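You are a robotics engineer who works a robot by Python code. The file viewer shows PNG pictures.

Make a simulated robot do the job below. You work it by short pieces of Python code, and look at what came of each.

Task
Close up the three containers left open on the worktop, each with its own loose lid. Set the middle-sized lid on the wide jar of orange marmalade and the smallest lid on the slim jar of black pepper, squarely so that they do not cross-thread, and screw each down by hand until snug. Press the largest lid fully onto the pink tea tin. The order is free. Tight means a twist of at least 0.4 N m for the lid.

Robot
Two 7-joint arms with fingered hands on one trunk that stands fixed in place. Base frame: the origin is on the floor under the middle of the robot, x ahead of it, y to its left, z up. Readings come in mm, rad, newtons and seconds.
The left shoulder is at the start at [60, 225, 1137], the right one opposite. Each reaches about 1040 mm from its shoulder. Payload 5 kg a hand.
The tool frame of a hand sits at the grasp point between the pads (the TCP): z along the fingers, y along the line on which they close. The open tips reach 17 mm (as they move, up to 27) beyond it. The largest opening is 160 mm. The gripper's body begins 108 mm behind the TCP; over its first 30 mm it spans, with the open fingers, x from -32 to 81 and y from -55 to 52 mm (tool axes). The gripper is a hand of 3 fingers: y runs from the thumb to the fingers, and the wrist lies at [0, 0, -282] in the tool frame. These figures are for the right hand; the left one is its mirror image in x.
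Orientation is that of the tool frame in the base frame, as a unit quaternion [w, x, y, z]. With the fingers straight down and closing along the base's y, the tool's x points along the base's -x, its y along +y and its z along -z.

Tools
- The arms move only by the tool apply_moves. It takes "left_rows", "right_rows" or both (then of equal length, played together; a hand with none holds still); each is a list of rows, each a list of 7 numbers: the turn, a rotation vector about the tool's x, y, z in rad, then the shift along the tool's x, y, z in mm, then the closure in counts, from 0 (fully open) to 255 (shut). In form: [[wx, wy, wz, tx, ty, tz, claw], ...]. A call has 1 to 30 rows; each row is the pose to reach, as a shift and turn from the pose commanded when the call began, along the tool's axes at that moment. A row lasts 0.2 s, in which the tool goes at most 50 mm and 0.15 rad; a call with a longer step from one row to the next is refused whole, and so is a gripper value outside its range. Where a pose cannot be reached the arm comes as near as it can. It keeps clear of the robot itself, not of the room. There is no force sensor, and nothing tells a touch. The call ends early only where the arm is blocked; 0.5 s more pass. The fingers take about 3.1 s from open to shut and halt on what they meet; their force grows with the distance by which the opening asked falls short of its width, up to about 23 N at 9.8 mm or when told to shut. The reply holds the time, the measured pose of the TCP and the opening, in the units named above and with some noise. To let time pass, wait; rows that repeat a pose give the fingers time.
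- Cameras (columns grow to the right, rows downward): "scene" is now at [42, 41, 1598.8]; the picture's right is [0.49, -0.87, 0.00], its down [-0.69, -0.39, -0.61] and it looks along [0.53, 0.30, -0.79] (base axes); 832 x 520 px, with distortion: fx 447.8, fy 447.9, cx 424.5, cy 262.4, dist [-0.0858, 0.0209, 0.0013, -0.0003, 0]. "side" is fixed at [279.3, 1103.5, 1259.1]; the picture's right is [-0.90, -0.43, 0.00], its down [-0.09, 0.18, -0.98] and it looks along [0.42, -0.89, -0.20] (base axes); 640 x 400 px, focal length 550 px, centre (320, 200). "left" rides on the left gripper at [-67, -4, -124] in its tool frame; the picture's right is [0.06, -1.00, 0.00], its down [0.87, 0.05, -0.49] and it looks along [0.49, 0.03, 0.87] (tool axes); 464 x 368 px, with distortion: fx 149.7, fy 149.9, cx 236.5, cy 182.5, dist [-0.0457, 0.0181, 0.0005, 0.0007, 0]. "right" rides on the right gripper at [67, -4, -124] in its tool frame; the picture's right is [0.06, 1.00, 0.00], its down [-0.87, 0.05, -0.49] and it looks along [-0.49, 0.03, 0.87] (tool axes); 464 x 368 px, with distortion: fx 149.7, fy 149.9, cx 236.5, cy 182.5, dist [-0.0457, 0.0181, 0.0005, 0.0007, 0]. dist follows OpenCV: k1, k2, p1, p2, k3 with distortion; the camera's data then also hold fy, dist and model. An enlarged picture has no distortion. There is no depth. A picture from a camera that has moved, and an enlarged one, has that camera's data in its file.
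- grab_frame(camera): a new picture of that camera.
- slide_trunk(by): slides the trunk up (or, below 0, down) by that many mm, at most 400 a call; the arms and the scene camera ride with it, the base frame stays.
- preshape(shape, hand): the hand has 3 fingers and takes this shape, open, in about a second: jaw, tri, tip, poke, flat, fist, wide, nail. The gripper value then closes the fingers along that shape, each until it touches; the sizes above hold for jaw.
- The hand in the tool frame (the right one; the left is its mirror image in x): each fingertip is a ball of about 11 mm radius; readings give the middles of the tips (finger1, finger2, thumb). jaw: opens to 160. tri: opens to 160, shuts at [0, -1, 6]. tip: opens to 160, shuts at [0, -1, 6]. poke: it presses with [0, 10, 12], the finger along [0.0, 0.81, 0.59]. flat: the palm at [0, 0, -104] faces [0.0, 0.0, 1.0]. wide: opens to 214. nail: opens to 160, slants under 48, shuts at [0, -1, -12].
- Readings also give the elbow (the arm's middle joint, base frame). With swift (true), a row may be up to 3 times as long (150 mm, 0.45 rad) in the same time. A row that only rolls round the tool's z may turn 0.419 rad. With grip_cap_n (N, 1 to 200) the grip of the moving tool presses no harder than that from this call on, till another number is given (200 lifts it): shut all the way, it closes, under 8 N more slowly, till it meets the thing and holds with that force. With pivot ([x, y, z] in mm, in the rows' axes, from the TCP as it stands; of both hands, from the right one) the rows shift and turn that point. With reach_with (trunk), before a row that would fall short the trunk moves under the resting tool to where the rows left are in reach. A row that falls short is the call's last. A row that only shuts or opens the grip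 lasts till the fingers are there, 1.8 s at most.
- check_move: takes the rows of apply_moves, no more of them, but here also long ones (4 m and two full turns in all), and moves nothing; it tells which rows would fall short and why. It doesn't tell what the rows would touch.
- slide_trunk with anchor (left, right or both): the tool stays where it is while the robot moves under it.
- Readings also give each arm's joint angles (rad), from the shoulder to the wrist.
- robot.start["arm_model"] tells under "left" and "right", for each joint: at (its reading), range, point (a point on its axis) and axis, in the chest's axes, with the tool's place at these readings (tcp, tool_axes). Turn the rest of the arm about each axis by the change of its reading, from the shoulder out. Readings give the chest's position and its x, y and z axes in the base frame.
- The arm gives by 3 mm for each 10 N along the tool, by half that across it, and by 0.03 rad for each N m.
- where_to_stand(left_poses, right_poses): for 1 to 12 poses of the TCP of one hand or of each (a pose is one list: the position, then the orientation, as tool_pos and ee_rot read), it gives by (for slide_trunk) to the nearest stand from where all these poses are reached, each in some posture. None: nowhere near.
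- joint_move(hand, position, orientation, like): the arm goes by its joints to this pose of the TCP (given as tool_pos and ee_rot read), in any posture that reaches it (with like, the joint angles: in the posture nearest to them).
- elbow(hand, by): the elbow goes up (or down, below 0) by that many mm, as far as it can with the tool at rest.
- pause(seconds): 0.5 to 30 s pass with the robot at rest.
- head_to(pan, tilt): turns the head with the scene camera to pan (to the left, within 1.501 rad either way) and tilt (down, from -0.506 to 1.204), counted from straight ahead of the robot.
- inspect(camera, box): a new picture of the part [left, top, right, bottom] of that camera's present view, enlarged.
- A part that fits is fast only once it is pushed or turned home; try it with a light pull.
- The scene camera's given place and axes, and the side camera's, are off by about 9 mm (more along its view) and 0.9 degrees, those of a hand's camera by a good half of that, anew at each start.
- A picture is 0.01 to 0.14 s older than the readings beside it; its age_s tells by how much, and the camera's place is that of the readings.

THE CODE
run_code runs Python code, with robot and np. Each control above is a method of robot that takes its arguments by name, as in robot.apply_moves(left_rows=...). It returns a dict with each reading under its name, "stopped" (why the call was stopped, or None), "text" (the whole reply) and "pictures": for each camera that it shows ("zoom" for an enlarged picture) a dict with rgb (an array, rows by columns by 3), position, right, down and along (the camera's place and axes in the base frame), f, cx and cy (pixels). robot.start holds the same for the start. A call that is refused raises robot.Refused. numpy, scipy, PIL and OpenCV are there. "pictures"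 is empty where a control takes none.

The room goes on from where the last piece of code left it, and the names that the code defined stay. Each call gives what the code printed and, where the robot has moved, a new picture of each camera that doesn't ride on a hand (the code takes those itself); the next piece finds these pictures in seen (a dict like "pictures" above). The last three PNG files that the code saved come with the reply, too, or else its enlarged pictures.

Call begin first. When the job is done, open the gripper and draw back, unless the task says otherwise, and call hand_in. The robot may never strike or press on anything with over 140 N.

Request:
begin()

```text
The code runs in /workdir/runs/start0.
time: 0.0
left_tool_pos: [318.9, 469.9, 1224.6]
left_ee_rot: [0.001, -0.001, 1.0, 0.0]
left_opening: 160.0
left_shape: jaw
left_fingertips: [[-14.5, 91.0, 6.4], [14.9, 90.8, 6.5], [0.4, -92.8, 5.2]]
left_joint angles: [0.497, -0.286, 0.086, 1.868, -0.819, 1.705, 0.661]
left_elbow: [-5.6, 323.1, 1525.2]
right_tool_pos: [526.9, 71.9, 1159.4]
right_ee_rot: [0.0, 0.0, 1.0, 0.0]
right_opening: 159.9
right_shape: jaw
right_fingertips: [[15.4, 90.0, 7.6], [-15.0, 90.3, 6.9], [0.1, -92.0, 5.3]]
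right_joint angles: [-0.621, 0.634, 0.106, 1.386, -0.824, 1.641, -1.243]
right_elbow: [277.3, -177.4, 1476.8]
trunk travel left (down, up): [-525.0, 65.0]
chest position: [0.7, -0.5, 1137.5]
chest axes: [[1.0, 0.0002, 0.0], [-0.0002, 1.0, -0.0001], [0.0, 0.0001, 1.0]]
head pan, tilt: [0.515, 0.913]
at 0 s; pictures: scene, side
```

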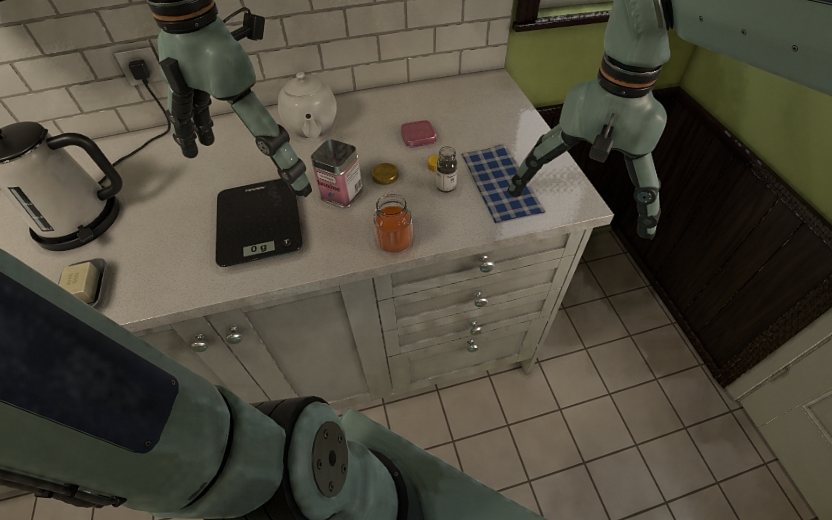

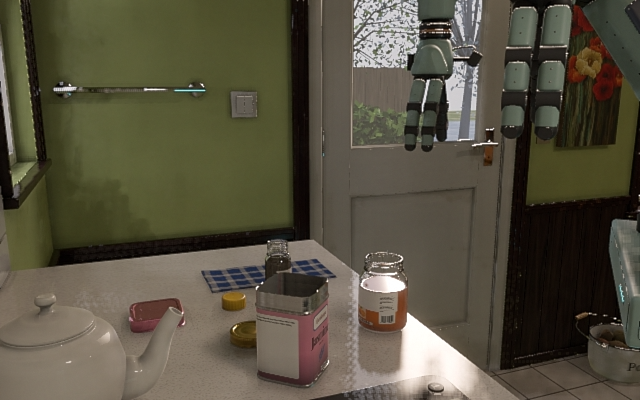

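```python
from PIL import Image
import cv2, json
print(robot.start.keys())
print({k:v for k,v in robot.start.items() if k not in ('pictures','text')})
for k,p in robot.start['pictures'].items():
    print(k,{a:b for a,b in p.items() if a!='rgb'})
z=robot.inspect(camera='scene',box=[290,100,500,260])
print({a:b for a,b in z['pictures']['zoom'].items() if a!='rgb'}, z['pictures']['zoom']['rgb'].shape)
Image.fromarray(z['pictures']['zoom']['rgb']).save('a.png')
z2=robot.inspect(camera='side',box=[110,220,430,400])
Image.fromarray(z2['pictures']['zoom']['rgb']).save('b.png')
l=robot.grab_frame(camera='left'); r=robot.grab_frame(camera='right')
Image.fromarray(np.hstack([l['pictures']['left']['rgb'],r['pictures']['right']['rgb']])).save('c.png')
print({a:b for a,b in l['pictures']['left'].items() if a!='rgb'})
```

```text
dict_keys(['stopped', 'text', 'time', 'left_tool_pos', 'left_ee_rot', 'left_opening', 'left_shape', 'left_fingertips', 'left_joint angles', 'left_elbow', 'right_tool_pos', 'right_ee_rot', 'right_opening', 'right_shape', 'right_fingertips', 'right_joint angles', 'right_elbow', 'trunk travel left (down, up)', 'chest position', 'chest axes', 'head pan, tilt', 'pictures', 'arm_model'])
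{'stopped': None, 'time': 0.0, 'left_tool_pos': [318.9, 469.9, 1224.6], 'left_ee_rot': [0.001, -0.001, 1.0, 0.0], 'left_opening': 160.0, 'left_shape': 'jaw', 'left_fingertips': [[-14.5, 91.0, 6.4], [14.9, 90.8, 6.5], [0.4, -92.8, 5.2]], 'left_joint angles': [0.497, -0.286, 0.086, 1.868, -0.819, 1.705, 0.661], 'left_elbow': [-5.6, 323.1, 1525.2], 'right_tool_pos': [526.9, 71.9, 1159.4], 'right_ee_rot': [0.0, 0.0, 1.0, 0.0], 'right_opening': 159.9, 'right_shape': 'jaw', 'right_fingertips': [[15.4, 90.0, 7.6], [-15.0, 90.3, 6.9], [0.1, -92.0, 5.3]], 'right_joint angles': [-0.621, 0.634, 0.106, 1.386, -0.824, 1.641, -1.243], 'right_elbow': [277.3, -177.4, 1476.8], 'trunk travel left (down, up)': [-525.0, 65.0], 'chest position': [0.7, -0.5, 1137.5], 'chest axes': [[1.0, 0.0002, 0.0], [-0.0002, 1.0, -0.0001], [0.0, 0.0001, 1.0]], 'head pan, tilt': [0.515, 0.913], 'arm_model': {'left': {'at': [0.49829, -0.28588, 0.08587, 1.86803, -0.81821, 1.70449, 0.66183], 'range': [[-2.25147, 2.25147], [-1.46608, 2.05949], [-2.56563, 2.56563], [0.03491, 2.56563], [-2.86234, 2.86234], [-2.86234, 2.86234], [-3.00197, 3.00197]], 'point': [[60.0, 166.1, -160.3], [60.0, 224.7, 0.1], [30.1, 249.1, 114.3], [-5.3, 323.6, 385.9], [98.9, 378.8, 405.7], [318.7, 469.0, 369.6], [318.7, 469.0, 299.6]], 'axis': [[0.0, 0.3428, 0.9394], [-0.4779, 0.8252, -0.3011], [0.2478, -0.2022, -0.9475], [-0.4038, 0.8674, -0.2908], [-0.9146, -0.3755, 0.1501], [-0.6832, 0.532, 0.5002], [0.0, -0.0001, 1.0]], 'slides': [False, False, False, False, False, False, False], 'tcp': [318.7, 469.0, 87.9], 'tool_axes': [[-1.0, -0.0002, 0.0], [-0.0002, 1.0, 0.0001], [0.0, 0.0001, -1.0]]}, 'right': {'at': [-0.62046, 0.6339, 0.10647, 1.38649, -0.82432, 1.64096, -1.2425], 'range': [[-2.25147, 2.25147], [-1.46608, 2.05949], [-2.56563, 2.56563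], [0.03491, 2.56563], [-2.86234, 2.86234], [-2.86234, 2.86234], [-3.00197, 3.00197]], 'point': [[60.0, -166.4, -160.4], [60.0, -225.0, 0.1], [118.0, -219.3, 105.5], [276.4, -178.0, 337.4], [366.2, -100.2, 351.1], [526.8, 72.1, 303.7], [526.8, 72.1, 233.7]], 'axis': [[0.0, 0.343, -0.9393], [-0.5815, 0.7642, 0.279], [0.4818, 0.0471, 0.875], [-0.6479, 0.6915, 0.3195], [0.6683, 0.7173, -0.1972], [-0.2791, 0.8199, -0.4999], [0.0001, 0.0004, -1.0]], 'slides': [False, False, False, False, False, False, False], 'tcp': [526.8, 72.2, 22.0], 'tool_axes': [[-1.0, 0.0001, -0.0001], [0.0001, 1.0, 0.0004], [0.0001, 0.0004, -1.0]]}}}
scene {'position': array([  42. ,   41. , 1598.8]), 'right': array([ 4.931e-01, -8.700e-01,  1.000e-04]), 'down': array([-0.6882, -0.3902, -0.6117]), 'along': array([ 0.5322,  0.3016, -0.7911]), 'f': 447.8, 'cx': 424.5, 'cy': 262.4, 'fy': 447.9, 'dist': array([-0.0858,  0.0209,  0.0013, -0.0003,  0.    ]), 'model': 'radial', 'age_s': 0.022}
right {'position': array([ 460.3,   66.3, 1285.1]), 'right': array([-0.0616,  0.9981,  0.0019]), 'down': array([0.8691, 0.0527, 0.4919]), 'along': array([ 0.4909,  0.032 , -0.8707]), 'f': 149.7, 'cx': 236.5, 'cy': 182.5, 'fy': 149.9, 'dist': array([-0.0457,  0.0181,  0.0005,  0.0007,  0.    ]), 'model': 'radial', 'age_s': 0.027}
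left {'position': array([ 386.8,  465.2, 1348.9]), 'right': array([-6.250e-02, -9.981e-01, -6.000e-04]), 'down': array([-0.8692,  0.0542,  0.4914]), 'along': array([-0.4904,  0.0312, -0.8709]), 'f': 149.7, 'cx': 236.5, 'cy': 182.5, 'fy': 149.9, 'dist': array([-0.0457,  0.0181,  0.0005,  0.0007,  0.    ]), 'model': 'radial', 'age_s': 0.043}
side {'position': array([ 279.3, 1103.5, 1259.1]), 'right': array([-0.9043, -0.4269,  0.    ]), 'down': array([-0.0871,  0.1846, -0.9789]), 'along': array([ 0.4179, -0.8853, -0.2041]), 'f': 549.5, 'cx': 320.0, 'cy': 200.0, 'age_s': 0.028}
{'position': array([  42. ,   41. , 1598.8]), 'right': array([ 4.931e-01, -8.700e-01,  1.000e-04]), 'down': array([-0.6882, -0.3902, -0.6117]), 'along': array([ 0.5322,  0.3016, -0.7911]), 'f': 1421.2, 'cx': 512.0, 'cy': 526.0, 'age_s': 0.022} (518, 832, 3)
{'position': array([ 386.8,  465.2, 1348.9]), 'right': array([-6.250e-02, -9.981e-01, -6.000e-04]), 'down': array([-0.8692,  0.0542,  0.4914]), 'along': array([-0.4904,  0.0312, -0.8709]), 'f': 149.7, 'cx': 236.5, 'cy': 182.5, 'fy': 149.9, 'dist': array([-0.0457,  0.0181,  0.0005,  0.0007,  0.    ]), 'model': 'radial', 'age_s': 0.043}
at 0 s; pictures: a.png, b.png, c.png
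```

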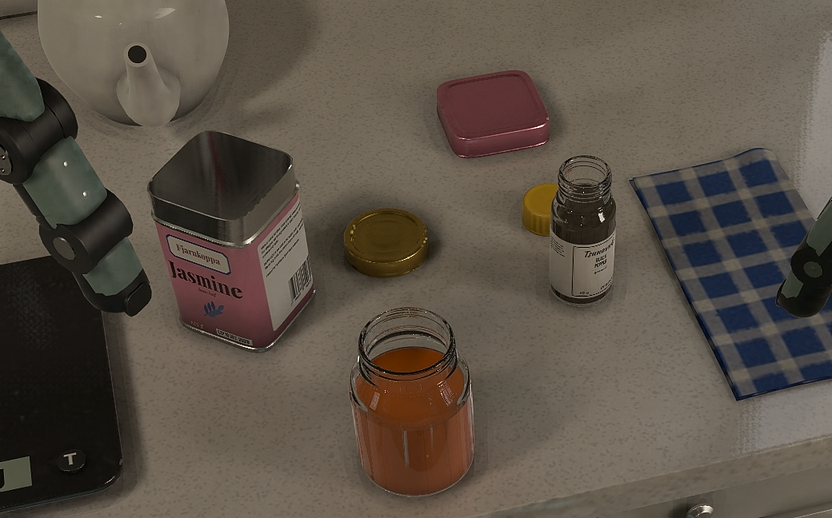

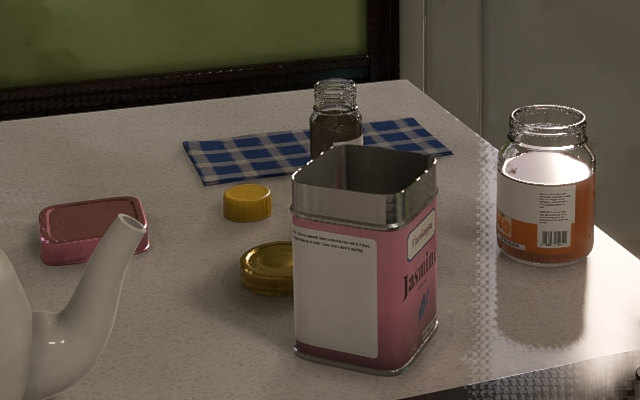

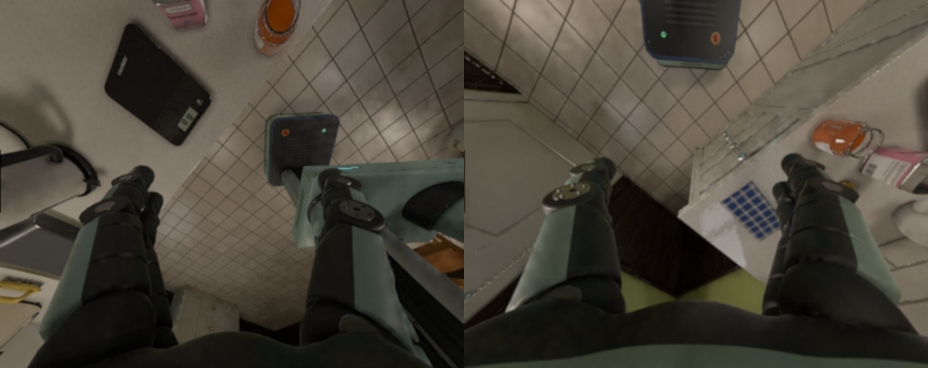

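```python
from scipy.spatial.transform import Rotation as Rot
from scipy.optimize import least_squares
np.set_printoptions(precision=3,suppress=True,linewidth=150)
def ray(p,u,v):
    fx=p['f']; fy=p.get('fy',fx)
    if 'dist' in p and p['dist'] is not None:
        K=np.array([[fx,0,p['cx']],[0,fy,p['cy']],[0,0,1.]])
        x,y=cv2.undistortPointsIter(np.array([[[u,v]]],float),K,np.array(p['dist'],float),None,None,(cv2.TERM_CRITERIA_COUNT|cv2.TERM_CRITERIA_EPS,50,1e-9))[0,0]
    else: x,y=(u-p['cx'])/fx,(v-p['cy'])/fy
    d=x*np.array(p['right'])+y*np.array(p['down'])+np.array(p['along'])
    return np.array(p['position'],float),d/np.linalg.norm(d)
def proj(p,P):
    P=np.atleast_2d(np.array(P,float))-np.array(p['position'])
    z=P@np.array(p['along']); x=P@np.array(p['right'])/z; y=P@np.array(p['down'])/z
    if 'dist' in p and p['dist'] is not None:
        k1,k2,p1,p2,k3=p['dist']; r2=x*x+y*y; s=1+k1*r2+k2*r2*r2+k3*r2**3
        x,y=x*s+2*p1*x*y+p2*(r2+2*x*x), y*s+p1*(r2+2*y*y)+2*p2*x*y
    return np.c_[p['f']*x+p['cx'],p.get('fy',p['f'])*y+p['cy']]
def onz(p,u,v,z):
    o,d=ray(p,u,v); return o+d*(z-o[2])/d[2]
def tri(*obs):
    A=np.zeros((3,3));b=np.zeros(3);rs=[]
    for p,u,v in obs:
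        o,d=ray(p,u,v);M=np.eye(3)-np.outer(d,d);A+=M;b+=M@o;rs.append((o,M))
    X=np.linalg.solve(A,b)
    return X,[round(float(np.linalg.norm(M@(X-o))),1) for o,M in rs]
def zoom(cam,box,name=None):
    p=robot.inspect(camera=cam,box=[int(b) for b in box])['pictures']['zoom']
    if name: Image.fromarray(p['rgb']).save(name)
    return p
ZS=z['pictures']['zoom']; ZD=z2['pictures']['zoom']
for n,a,b in [('marm top',(407,339),(548,121)),('pepper top',(585,172),(335,86)),('yellow lid',(547,199),(247,192)),('gold',(385,232),(279,260)),('pink lid',(492,103),(93,218)),('tin top',(222,176),(365,168)),('towel c1',(630,179),(183,142)),('towel c2',(768,148),(183,142)),('towel c1b',(630,179),(203,185)),('towel c3',(737,399),(453,154)),('spout',(137,54),(129,222))]:
    print(n,tri((ZS,*a),(ZD,*b)))
```

```text
marm top (array([ 520.166,  382.633, 1015.028]), [2.7, 2.7])
pepper top (array([ 705.788,  364.026, 1013.436]), [2.8, 2.8])
yellow lid (array([756.679, 417.935, 933.743]), [2.7, 2.7])
gold (array([673.335, 503.085, 928.777]), [3.2, 3.2])
pink lid (array([834.123, 508.373, 933.319]), [3.6, 3.6])
tin top (array([ 576.477,  553.341, 1027.205]), [1.4, 1.4])
towel c1 (array([829.947, 384.073, 938.15 ]), [16.5, 16.5])
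towel c2 (array([904.116, 307.877, 920.154]), [3.9, 3.9])
towel c1b (array([824.855, 384.432, 916.855]), [3.1, 3.1])
towel c3 (array([662.02 , 224.72 , 916.455]), [1.8, 1.8])
spout (array([ 650.105,  679.331, 1028.809]), [2.2, 2.2])
at 0 s; pictures: none, as the robot has not moved
```

```python
import time
def q2R(q): return Rot.from_quat([q[1],q[2],q[3],q[0]]).as_matrix()
def R2q(R):
    q=Rot.from_matrix(R).as_quat(); return [float(q[3]),float(q[0]),float(q[1]),float(q[2])]
def montage(ps,name,cols=2,w=None):
    ims=[p['rgb'] if isinstance(p,dict) else p for p in ps]
    H=max(i.shape[0] for i in ims);W=max(i.shape[1] for i in ims)
    rows=(len(ims)+cols-1)//cols
    M=np.zeros((rows*H,cols*W,3),np.uint8)
    for k,i in enumerate(ims): M[(k//cols)*H:(k//cols)*H+i.shape[0],(k%cols)*W:(k%cols)*W+i.shape[1]]=i
    Image.fromarray(M).save(name)
S0=robot.start['pictures']['scene'];D0=robot.start['pictures']['side']
def zat(cam,p,P,hw,hh=None,name=None):
    u,v=proj(p,P)[0]; hh=hh or hw*p['rgb'].shape[0]/p['rgb'].shape[1]
    return zoom(cam,[round(u-hw),round(v-hh),round(u+hw),round(v+hh)],name)
A1=zoom('scene',[300,130,440,218]);A2=zoom('scene',[360,110,500,198]);A3=zoom('scene',[325,180,465,268])
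B1=zoom('side',[330,245,440,340]);B2=zoom('side',[205,230,315,320]);B3=zoom('side',[230,265,360,395]);B4=zoom('side',[110,280,220,350])
for p in (A1,A2,A3,B1,B2,B3,B4): print(p['rgb'].shape,p['f'],p['cx'],p['cy'])
montage([A1,A2,A3],'a.png');montage([B1,B2,B3,B4],'b.png')
```

```text
(518, 832, 3) 2578.6 734.5 774.1
(518, 832, 3) 2581.1 383.4 890.4
(518, 832, 3) 2617.5 589.9 485.3
(400, 640, 3) 2313.7 46.3 -189.5
(400, 640, 3) 2442.2 586.7 -133.3
(400, 640, 3) 1690.8 396.9 -200.0
(400, 640, 3) 3140.0 1205.7 -457.1
at 0 s; pictures: a.png, b.png
```

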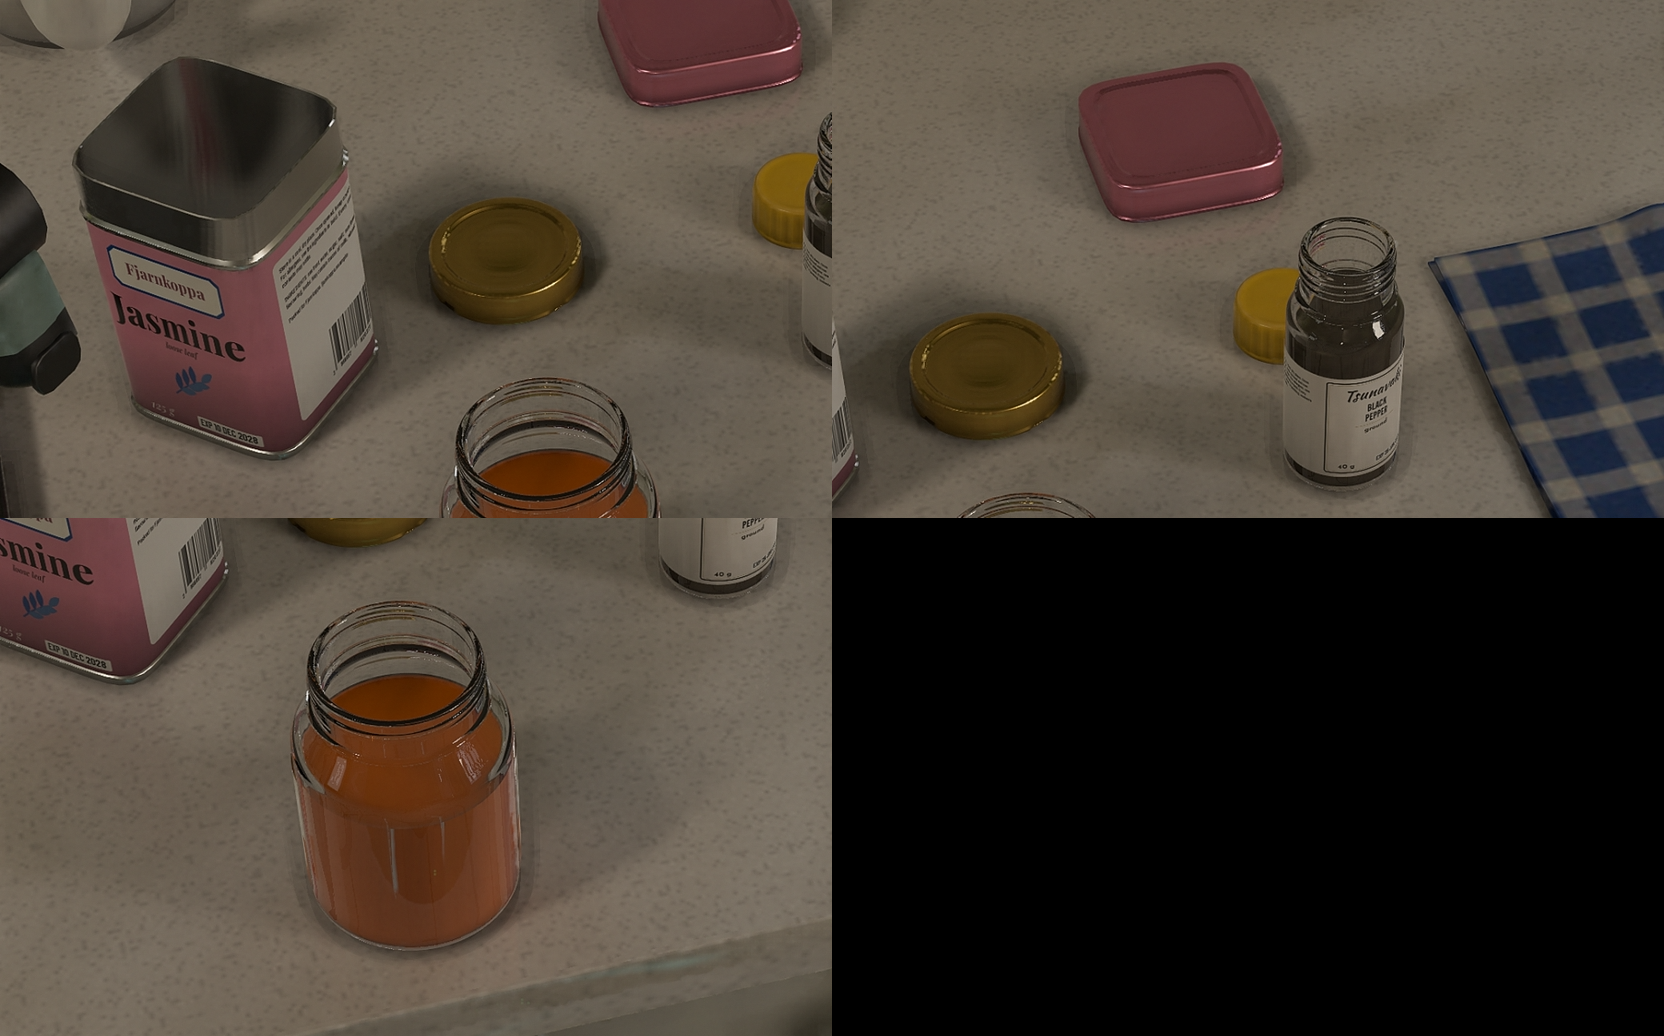

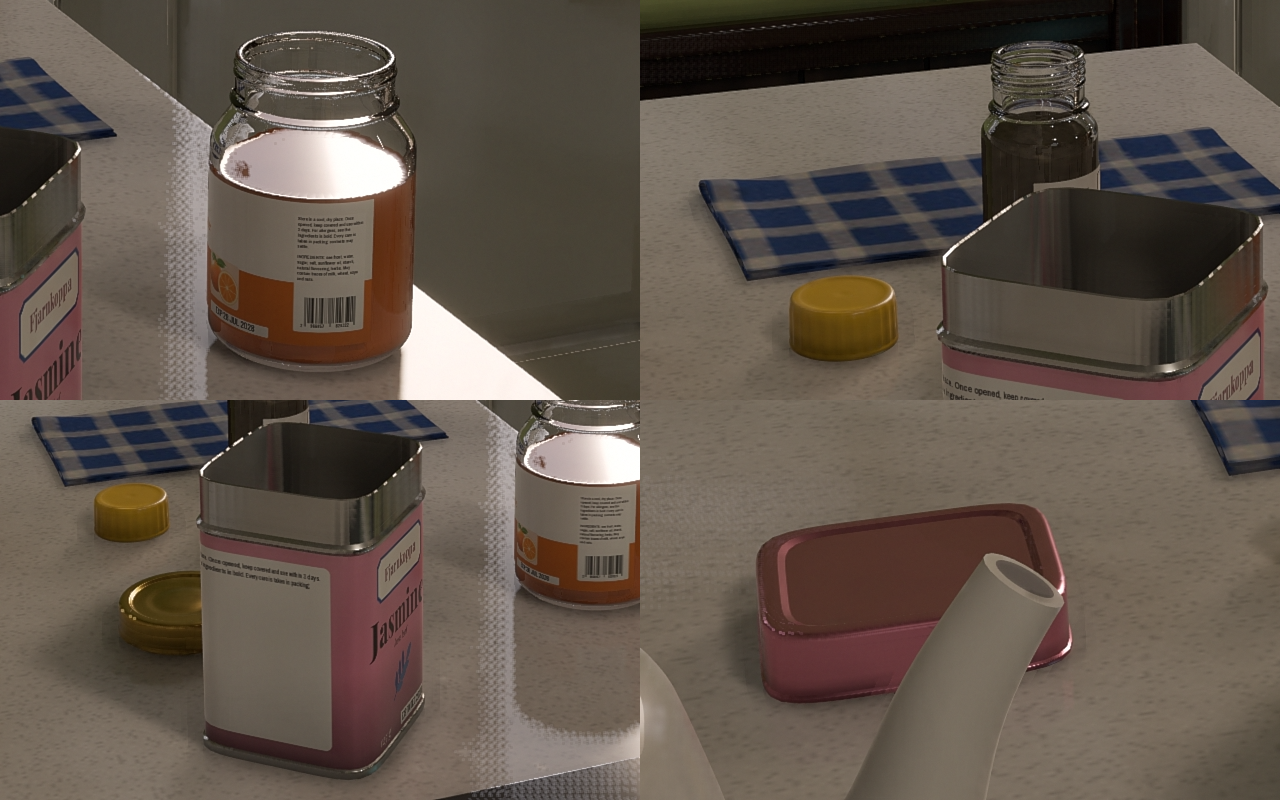

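```python
r=robot.head_to(pan=0.7,tilt=0.25)
print(r['text'])
p=robot.grab_frame(camera='scene')['pictures']['scene']
Image.fromarray(p['rgb']).save('a.png')
r=robot.head_to(pan=0.6,tilt=0.75)
for i in range(6):
    r=robot.pause(seconds=0.5); print(r['left_tool_pos'],r['left_ee_rot'],r['right_tool_pos'],r['right_ee_rot'],r['left_fingertips'],r['left_opening'])
```

```text
time: 1.4
left_tool_pos: [319.0, 469.8, 1224.6]
left_ee_rot: [0.001, -0.001, 1.0, 0.0]
left_opening: 160.0
left_shape: jaw
left_fingertips: [[-14.5, 91.0, 6.4], [14.9, 90.8, 6.5], [0.4, -92.8, 5.2]]
left_joint angles: [0.497, -0.286, 0.086, 1.868, -0.819, 1.705, 0.661]
left_elbow: [-5.6, 323.1, 1525.2]
right_tool_pos: [527.0, 71.8, 1159.4]
right_ee_rot: [0.0, 0.0, 1.0, 0.0]
right_opening: 159.9
right_shape: jaw
right_fingertips: [[15.4, 90.0, 7.6], [-15.0, 90.3, 6.9], [0.1, -92.0, 5.3]]
right_joint angles: [-0.621, 0.634, 0.106, 1.386, -0.824, 1.641, -1.243]
right_elbow: [275.5, -178.5, 1473.6]
trunk travel left (down, up): [-525.0, 65.0]
chest position: [0.7, -0.5, 1137.5]
chest axes: [[1.0, 0.0, -0.0001], [0.0, 1.0, -0.0001], [0.0001, 0.0001, 1.0]]
head pan, tilt: [0.698, 0.251]
[319.0, 469.8, 1224.6] [0.001, -0.001, 1.0, 0.0] [527.0, 71.8, 1159.4] [0.0, 0.0, 1.0, 0.0] [[-14.5, 91.0, 6.4], [14.9, 90.8, 6.5], [0.4, -92.8, 5.2]] 160.0
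[319.0, 469.8, 1224.6] [0.001, -0.001, 1.0, 0.0] [527.0, 71.8, 1159.4] [0.0, 0.0, 1.0, 0.0] [[-14.5, 91.0, 6.4], [14.9, 90.8, 6.5], [0.4, -92.8, 5.2]] 160.0
[319.0, 469.8, 1224.6] [0.001, -0.001, 1.0, 0.0] [527.0, 71.8, 1159.4] [0.0, 0.0, 1.0, 0.0] [[-14.5, 91.0, 6.4], [14.9, 90.8, 6.5], [0.4, -92.8, 5.2]] 160.0
[319.0, 469.8, 1224.6] [0.001, -0.001, 1.0, 0.0] [527.0, 71.8, 1159.4] [0.0, 0.0, 1.0, 0.0] [[-14.5, 91.0, 6.4], [14.9, 90.8, 6.5], [0.4, -92.8, 5.2]] 160.0
[319.0, 469.8, 1224.6] [0.001, -0.001, 1.0, 0.0] [527.0, 71.8, 1159.4] [0.0, 0.0, 1.0, 0.0] [[-14.5, 91.0, 6.4], [14.9, 90.8, 6.5], [0.4, -92.8, 5.2]] 160.0
[319.0, 469.8, 1224.5] [0.001, -0.001, 1.0, 0.0] [527.0, 71.8, 1159.4] [0.0, 0.0, 1.0, 0.0] [[-14.5, 91.0, 6.4], [14.9, 90.8, 6.5], [0.4, -92.8, 5.2]] 160.0
at 6 s; pictures: scene, side, a.png
```

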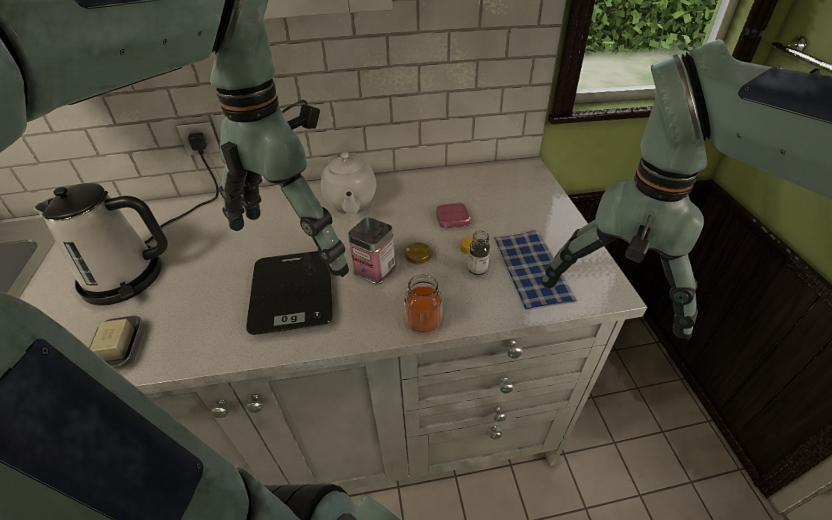

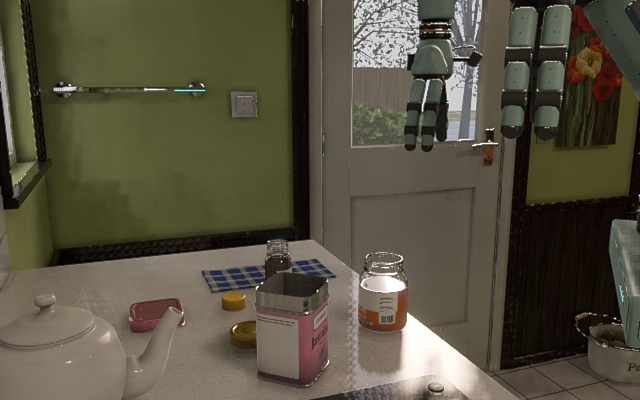

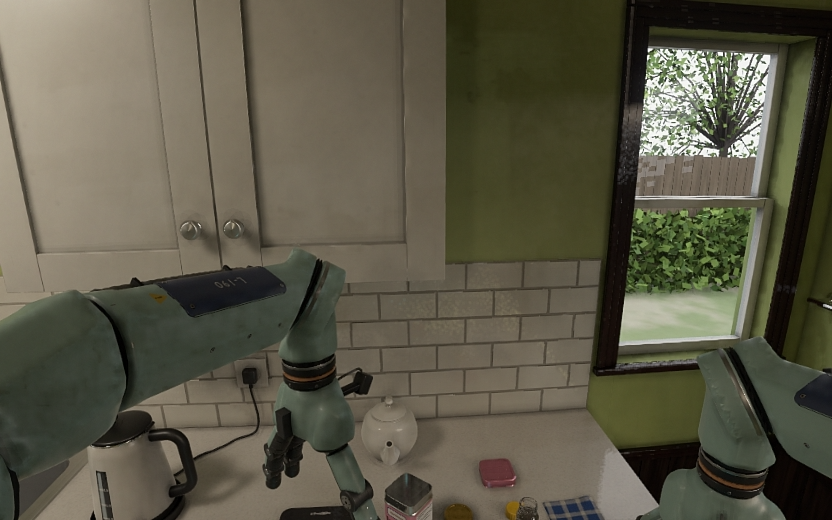

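```python
PU=p; S1=seen['scene']
a=onz(S0,130,327,915);b=onz(S0,612,214,915);c=onz(S0,507,69,915);d=onz(S0,130,134,915)
print(a,b,c,d)
t=(b-a)/np.linalg.norm(b-a); n=np.array([-t[1],t[0],0]); print(t,n,np.degrees(np.arctan2(n[1],n[0])),a@n,c@n,d@n,b@t,c@t)
for dep in (300,330,360):
    o,dd=ray(PU,444,282); s=((c@n-dep)-o@n)/(dd@n); X=o+s*dd; print(dep,X,X@t)
for nm,P in dict(marm=(520,383),pep=(706,364),yl=(757,418),gold=(673,503),pink=(834,508),tin=(576,553),spout=(650,679)).items(): print(nm,np.array(P)@t[:2],np.array(P)@n[:2])
print(robot.check_move(left_rows=[[0,0,0,-300,0,74,0]])['text'])
```

```text
[114.335 689.628 915.   ] [814.812  16.601 915.   ] [1259.423  447.579  915.   ] [ 492.39  1183.938  915.   ]
[ 0.721 -0.693  0.   ] [0.693 0.721 0.   ] 46.1449301459272 576.502581848161 1195.3204788231858 1194.8767092812084 576.0542281820638 598.0640667939689
300 [ 702.966  566.195 1414.442] 114.6246621144777
330 [ 678.846  547.766 1423.659] 110.00047639478797
360 [ 654.727  529.337 1432.876] 105.37629067509823
marm 109.61280555256172 636.4542661172885
pep 256.9003037266685 751.6210707165849
yl 256.26295542735477 825.8948466213103
gold 136.7998967667768 828.9896189003812
pink 249.43195113210177 944.1417805363942
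tin 32.211887863850706 797.8392032735962
spout -1.7245170226134816 939.9670345501692
every row is in reach
left fingertips at the last pose, as now bent (base frame): [[634.0, 560.0, 1145.0], [604.0, 560.0, 1145.0], [619.0, 377.0, 1146.0]]
at 6 s; pictures: scene, side
```

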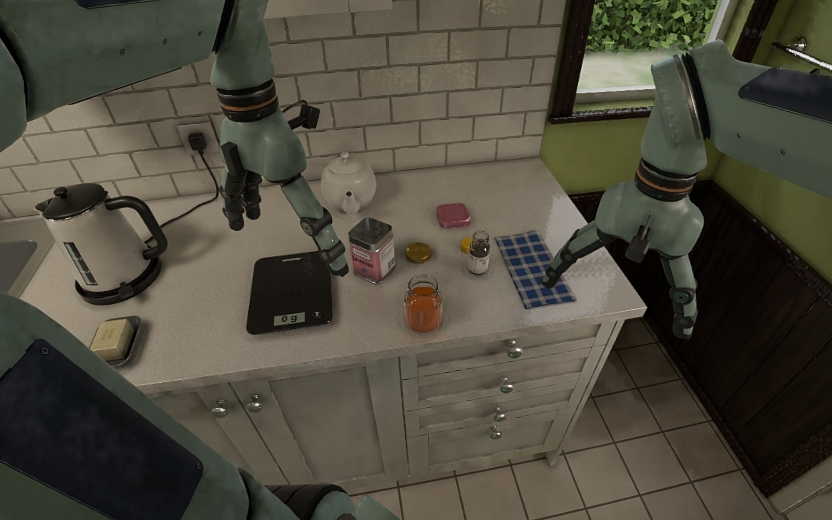

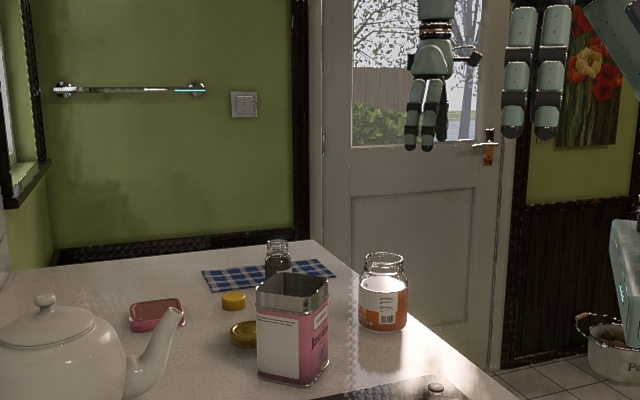

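```python
TT,NN=t.copy(),n.copy()
R0=np.diag([-1.,1,-1])
def Rz(a): return Rot.from_euler('z',a,degrees=True).as_matrix()
def RY(a): return Rz(a)@R0
last=robot.pause(seconds=0.5)
def meas(h,r=None):
    r=r or last; return np.array(r[h+'_tool_pos'],float),q2R(r[h+'_ee_rot'])
CMD={h:list(meas(h)) for h in ('left','right')}
CMD['left'][1]=R0.copy();CMD['right'][1]=R0.copy()
CLAW={'left':0,'right':0}
def relrow(h,P,R,c):
    p0,r0=CMD[h]
    return [float(x) for x in list(Rot.from_matrix(r0.T@R).as_rotvec())+list(r0.T@(np.array(P)-p0))]+[float(c)]
def status(h,r=None):
    r=r or last
    P,R=meas(h,r); e=Rot.from_matrix(R@CMD[h][1].T).as_rotvec()
    print(h,'t',r['time'],'pos',P,'err',P-CMD[h][0],'rot err mrad',np.round(e*1000,1),'yaw %.1f'%yawof(R),'open',r[h+'_opening'],'stop',r['stopped'])
def yawof(R): return np.degrees(np.arctan2(-R[1,0],-R[0,0]))
def play(h,poses,**kw):
    global last
    for i in range(0,len(poses),30):
        ch=poses[i:i+30]
        rows=[relrow(h,*p) for p in ch]
        last=robot.apply_moves(**{h+'_rows':rows},**kw)
        CMD[h]=[np.array(ch[-1][0],float),ch[-1][1]];CLAW[h]=ch[-1][2]
        if last['stopped']:
            print('STOPPED',last['stopped']);print(last['text']);CMD[h]=list(meas(h));raise RuntimeError('stopped')
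    return last
def path(h,P=None,R=None,c=None,v=35,w=0.12,start=None):
    p0,r0=start or CMD[h]
    P=p0 if P is None else np.array(P,float);R=r0 if R is None else R;c=CLAW[h] if c is None else c
    rv=Rot.from_matrix(r0.T@R).as_rotvec()
    N=max(1,int(np.ceil(max(np.linalg.norm(P-p0)/v,np.linalg.norm(rv)/w))))
    return [(p0+(P-p0)*k/N,r0@Rot.from_rotvec(rv*k/N).as_matrix(),c) for k in range(1,N+1)]
def go(h,P=None,R=None,c=None,v=35,w=0.12,quiet=False,**kw):
    play(h,path(h,P,R,c,v,w),**kw)
    if not quiet: status(h)
def chk(h,*poses):
    print(robot.check_move(**{h+'_rows':[relrow(h,P,R,CLAW[h]) for P,R in poses]})['text'])
def wait(s=0.5):
    global last
    last=robot.pause(seconds=s);return last
def grab(cam):
    return robot.grab_frame(camera=cam)['pictures'][cam]
go('left',[600,390,1130],RY(0))
print(last['left_joint angles'],last['left_elbow'])
wait()
p=grab('left'); zz=zoom('left',[116,10,356,200]); print(zz['rgb'].shape,zz['f'],zz['cx'],zz['cy'])
montage([p,zz],'a.png')
```

```text
left t 8.6 pos [ 601.1  388.9 1131.7] err [ 1.1 -1.1  1.7] rot err mrad [0. 2. 2.] yaw 0.1 open 160.0 stop None
[0.272, 0.407, 0.236, 1.395, -0.937, 1.62, 1.133] [249.4, 390.1, 1456.7]
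(374, 464, 3) 281.5 233.4 337.0
at 9 s; pictures: scene, side, a.png
```

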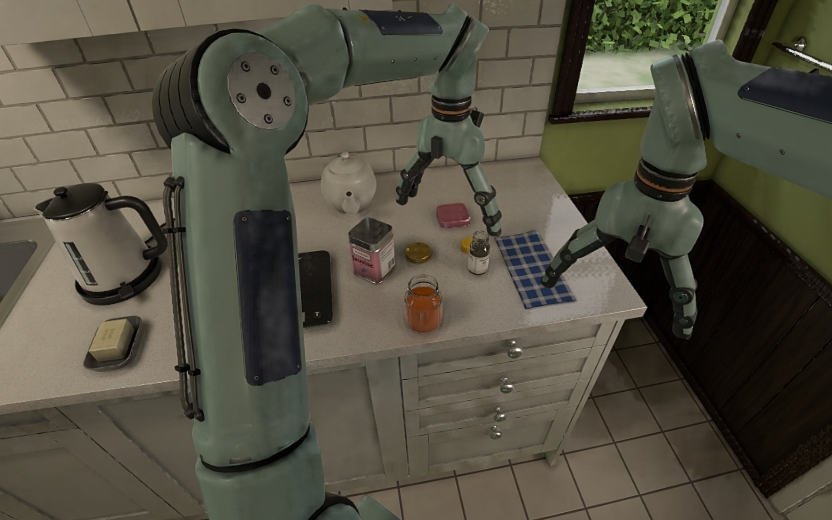

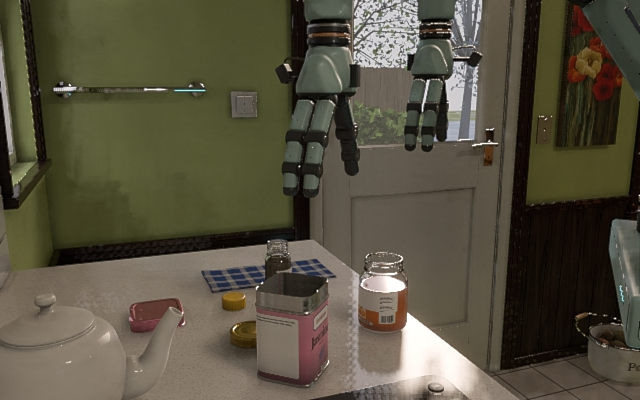

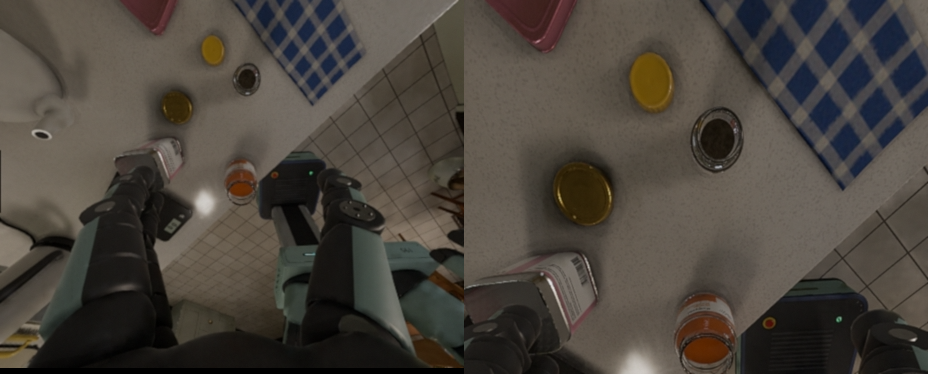

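```python
def mosaic(cam,box,F,tile):
    # stitch enlarged (distortion free) tiles into one pinhole picture with focal length F
    l,tp,rr,b=box; tw,th=tile
    nx=max(1,int(np.ceil((rr-l-tw)/(tw*0.85)))+1); ny=max(1,int(np.ceil((b-tp-th)/(th*0.85)))+1)
    ts=[]
    for y in np.linspace(tp,max(tp,b-th),ny):
        for x in np.linspace(l,max(l,rr-tw),nx):
            ts.append(zoom(cam,[round(x),round(y),round(x)+tw,round(y)+th]))
    x0=min(-t['cx']/t['f'] for t in ts);x1=max((t['rgb'].shape[1]-t['cx'])/t['f'] for t in ts)
    y0=min(-t['cy']/t['f'] for t in ts);y1=max((t['rgb'].shape[0]-t['cy'])/t['f'] for t in ts)
    W=int((x1-x0)*F);H=int((y1-y0)*F);cx=-x0*F;cy=-y0*F
    acc=np.zeros((H,W,3),np.float32);ws=np.zeros((H,W),np.float32)
    for t in ts:
        s=F/t['f'];h,w=t['rgb'].shape[:2]
        M=np.array([[s,0,cx-s*t['cx']+0.5*s-0.5],[0,s,cy-s*t['cy']+0.5*s-0.5]]) if False else np.array([[s,0,cx-s*t['cx']],[0,s,cy-s*t['cy']]])
        wy=np.minimum(np.arange(h),np.arange(h)[::-1]);wx=np.minimum(np.arange(w),np.arange(w)[::-1])
        wt=(np.minimum(wy[:,None],wx[None,:]).astype(np.float32))**2
        wi=cv2.warpAffine(wt,M,(W,H));acc+=cv2.warpAffine(t['rgb'].astype(np.float32),M,(W,H),flags=cv2.INTER_LINEAR,borderMode=cv2.BORDER_REPLICATE)*wi[...,None];ws+=wi
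    out={k:np.mean([t[k] for t in ts],axis=0) for k in ('position','right','down','along')}
    out.update(rgb=np.clip(acc/np.maximum(ws,1e-6)[...,None],0,255).astype(np.uint8),f=F,cx=cx,cy=cy,cam=cam,valid=ws>0)
    if cam in('left','right'): out['tool']=meas(cam)
    return out
def bright(im,g=1.6): return np.clip(255*(im/255.)**(1/g)*1.1,0,255).astype(np.uint8)
t0=time.time()
V=[mosaic('left',[110,5,370,215],750,(88,70))]
print(time.time()-t0,V[0]['rgb'].shape,V[0]['position'],meas('left'))
Image.fromarray(bright(V[0]['rgb'])).save('a.png')
```

```text
22.74773597717285 (1088, 1342, 3) [ 667.1  383.8 1254.9] (array([ 601.2,  388.8, 1131.7]), array([[-1.   ,  0.002,  0.002],
       [ 0.002,  1.   , -0.002],
       [-0.002, -0.002, -1.   ]]))
at 9 s; pictures: a.png
```

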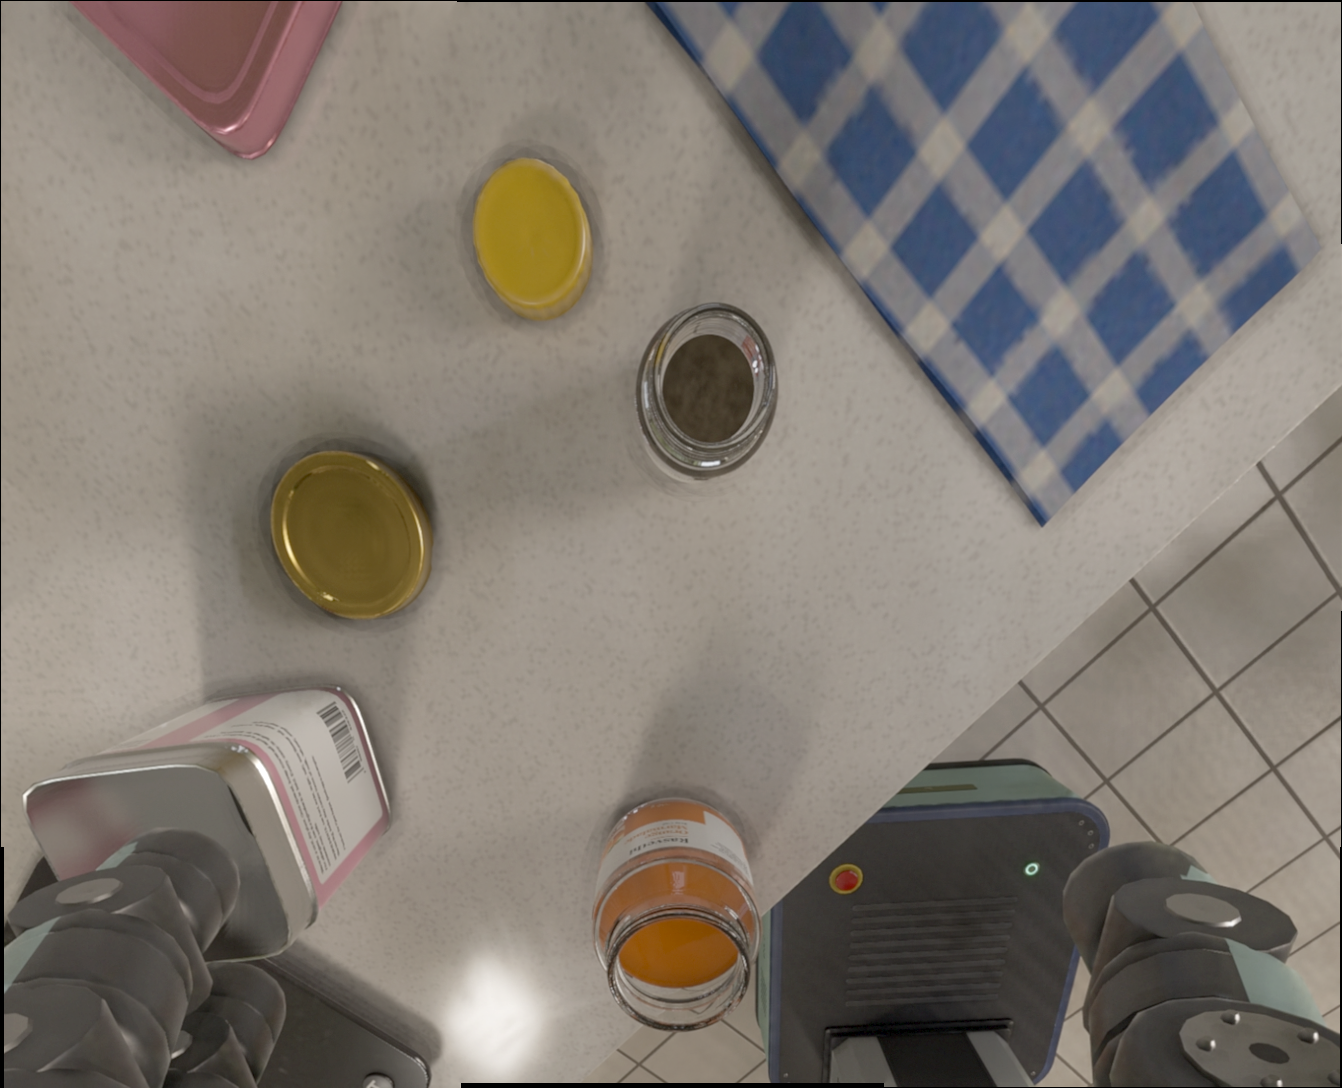

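```python
def view(h,box=[110,5,370,215]):
    wait(0.5); m=mosaic(h,box,750,(88,70)); return m
go('left',[600,390,1130],RY(-90),w=0.14);V.append(view('left'))
go('left',[600,390,1130],RY(-175),w=0.14);V.append(view('left'))
go('left',[700,400,1085],RY(-140),w=0.14);V.append(view('left'))
print(last['left_joint angles'],last['left_elbow'])
montage([cv2.resize(bright(v['rgb']),None,fx=.6,fy=.6,interpolation=cv2.INTER_AREA) for v in V[1:]],'a.png')
```

```text
left t 11.9 pos [ 599.7  390.8 1130. ] err [-0.3  0.8  0. ] rot err mrad [-4.2 -1.4  2.8] yaw -89.8 open 160.0 stop None
left t 14.9 pos [ 600.1  390.4 1130.3] err [0.1 0.4 0.3] rot err mrad [-4.1  1.8 -3.2] yaw -175.2 open 160.0 stop None
left t 17.0 pos [ 694.8  399.5 1084.8] err [-5.2 -0.5 -0.2] rot err mrad [-2.6  1.2  2.3] yaw -139.9 open 160.0 stop None
[0.346, 0.724, 0.442, 1.009, -1.194, 1.782, -1.367] [338.6, 401.0, 1369.0]
at 17 s; pictures: scene, side, a.png
```

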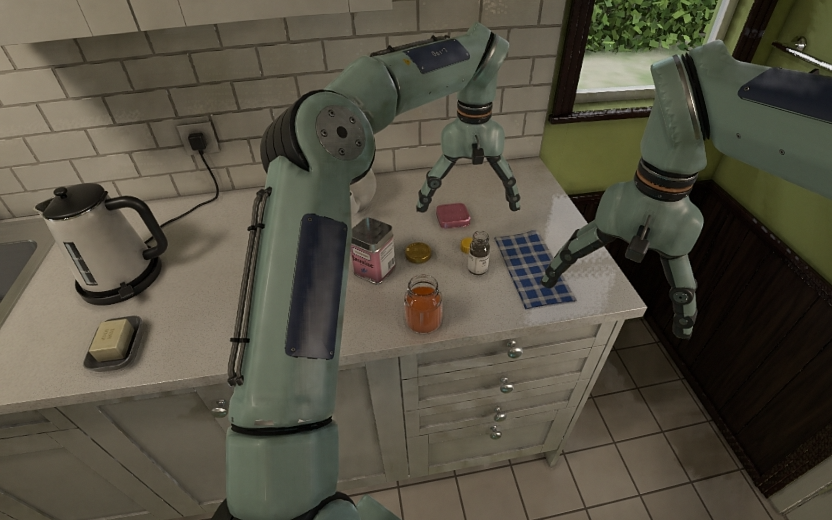

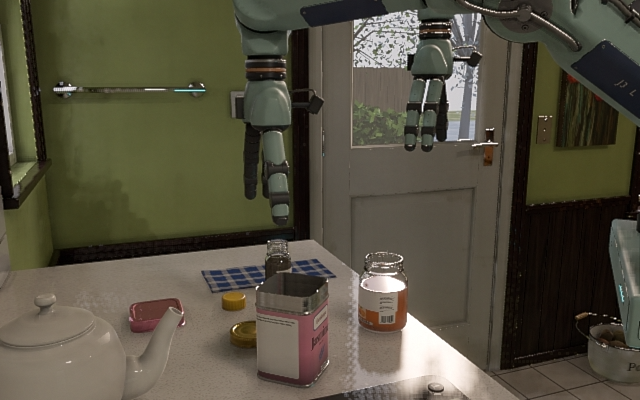

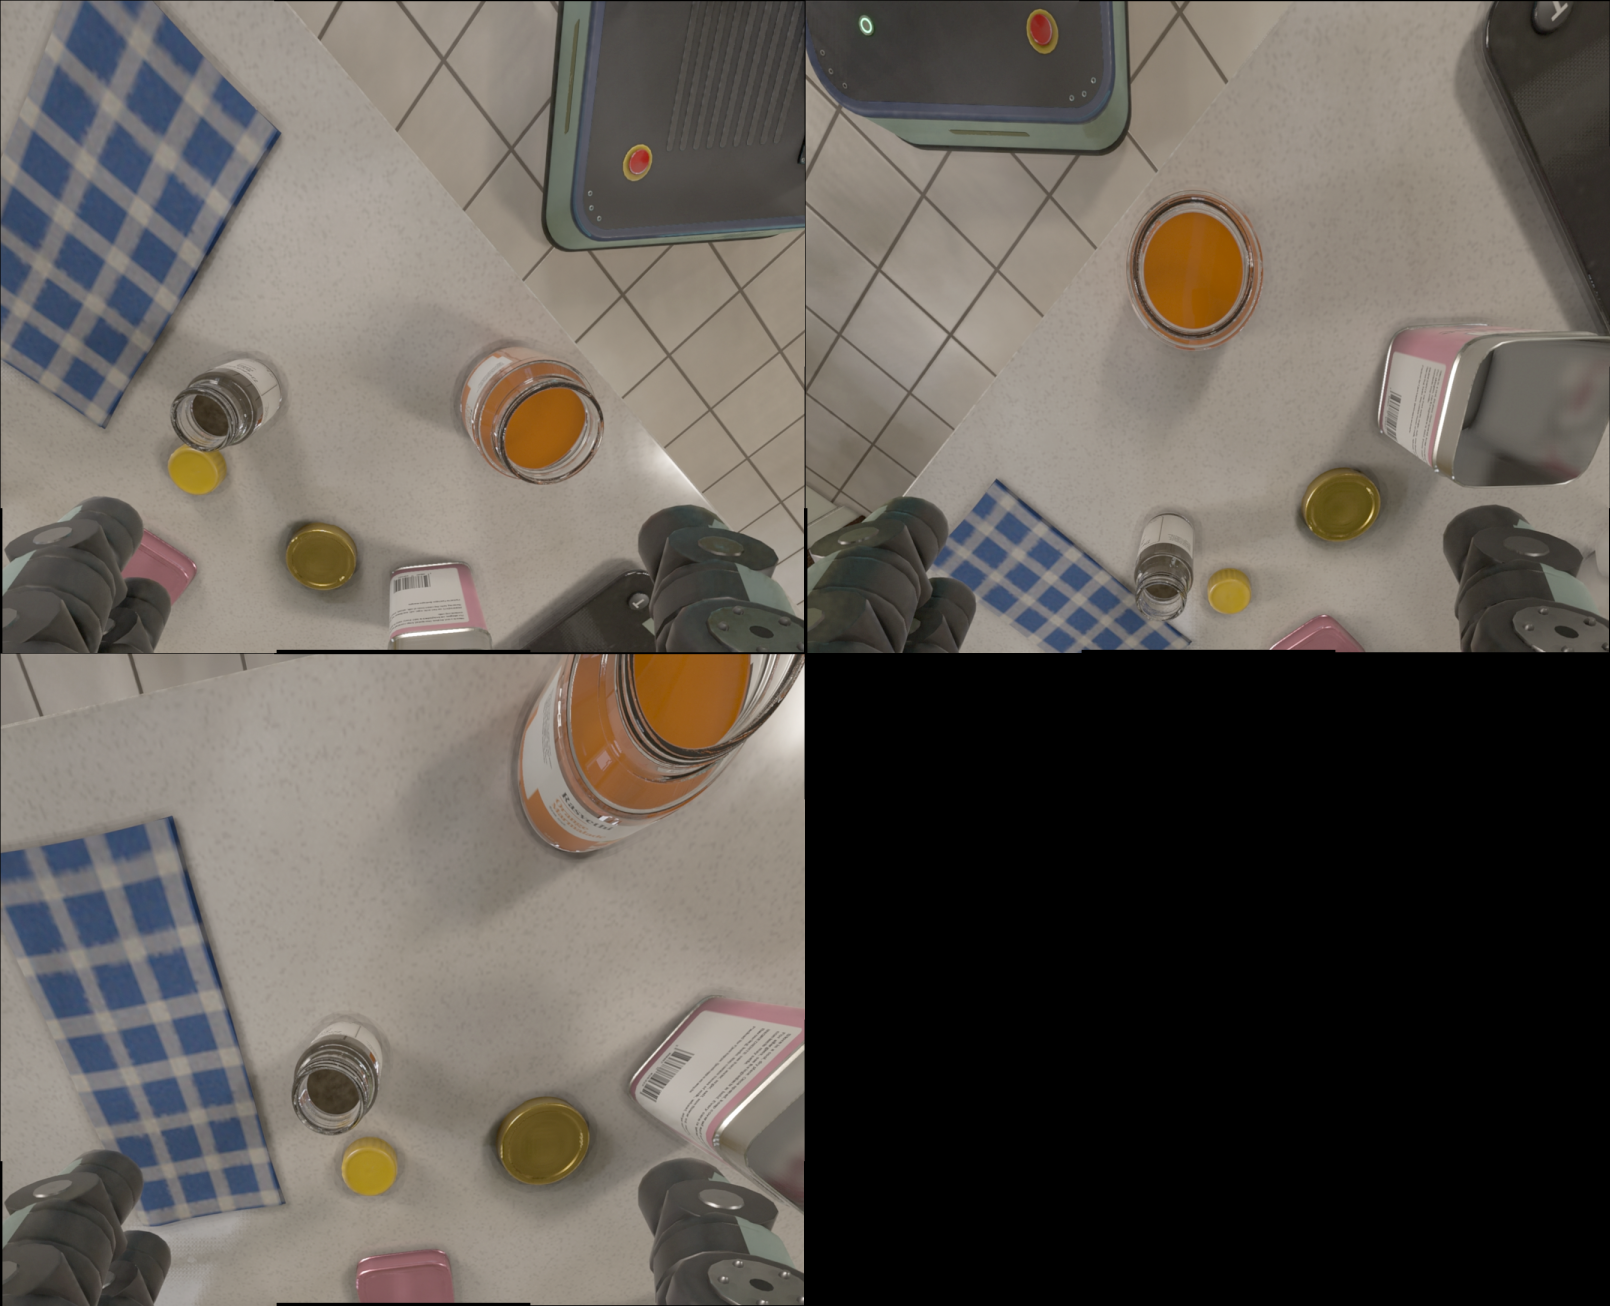

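```python
wait(0.5);status('left')
for v in V: print(v['tool'][0],v['position'],v['tool'][1].T@(v['position']-v['tool'][0]))
def camR(p): 
    M=np.c_[p['right'],p['down'],p['along']];U,_,Wt=np.linalg.svd(M);return U@Wt
def corr(p,x):
    # x: rotvec (camera axes) , shift (camera axes)
    q=dict(p);Rc=camR(p);Rn=Rc@Rot.from_rotvec(x[:3]).as_matrix()
    q['position']=np.array(p['position'])+Rc@np.array(x[3:6]);q['right'],q['down'],q['along']=Rn.T
    return q
def ortho(p,z,x0=420,x1=920,y0=200,y1=680,s=2.):
    xs=np.arange(x0,x1,1/s);ys=np.arange(y0,y1,1/s)
    X,Y=np.meshgrid(xs,ys);P=np.c_[X.ravel(),Y.ravel(),np.full(X.size,z)]
    uv=proj(p,P).astype(np.float32);front=((P-p['position'])@p['along'])>10
    uv[~front]=-10
    return cv2.remap(p['rgb'],uv[:,0].reshape(X.shape),uv[:,1].reshape(X.shape),cv2.INTER_LINEAR)
O=[ortho(v,915) for v in V]
montage([cv2.resize(bright(o[::-1]),None,fx=.7,fy=.7,interpolation=cv2.INTER_AREA) for o in O],'a.png')
```

```text
left t 18.0 pos [ 695.   399.6 1084.7] err [-5.  -0.4 -0.3] rot err mrad [ 0.   0.  -0.2] yaw -140.0 open 160.0 stop None
[ 601.2  388.8 1131.7] [ 667.1  383.8 1254.9] [ -66.156   -5.114 -123.058]
[ 599.9  390.7 1129.9] [ 594.9  323.4 1254. ] [ -67.987   -4.841 -123.731]
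[ 599.2  389.7 1131.8] [ 533.1  388.2 1254. ] [ -65.987   -4.073 -122.203]
[ 695.   399.6 1084.7] [ 643.2  360.1 1208.6] [ -65.072   -3.022 -123.9  ]
at 18 s; pictures: scene, side, a.png
```

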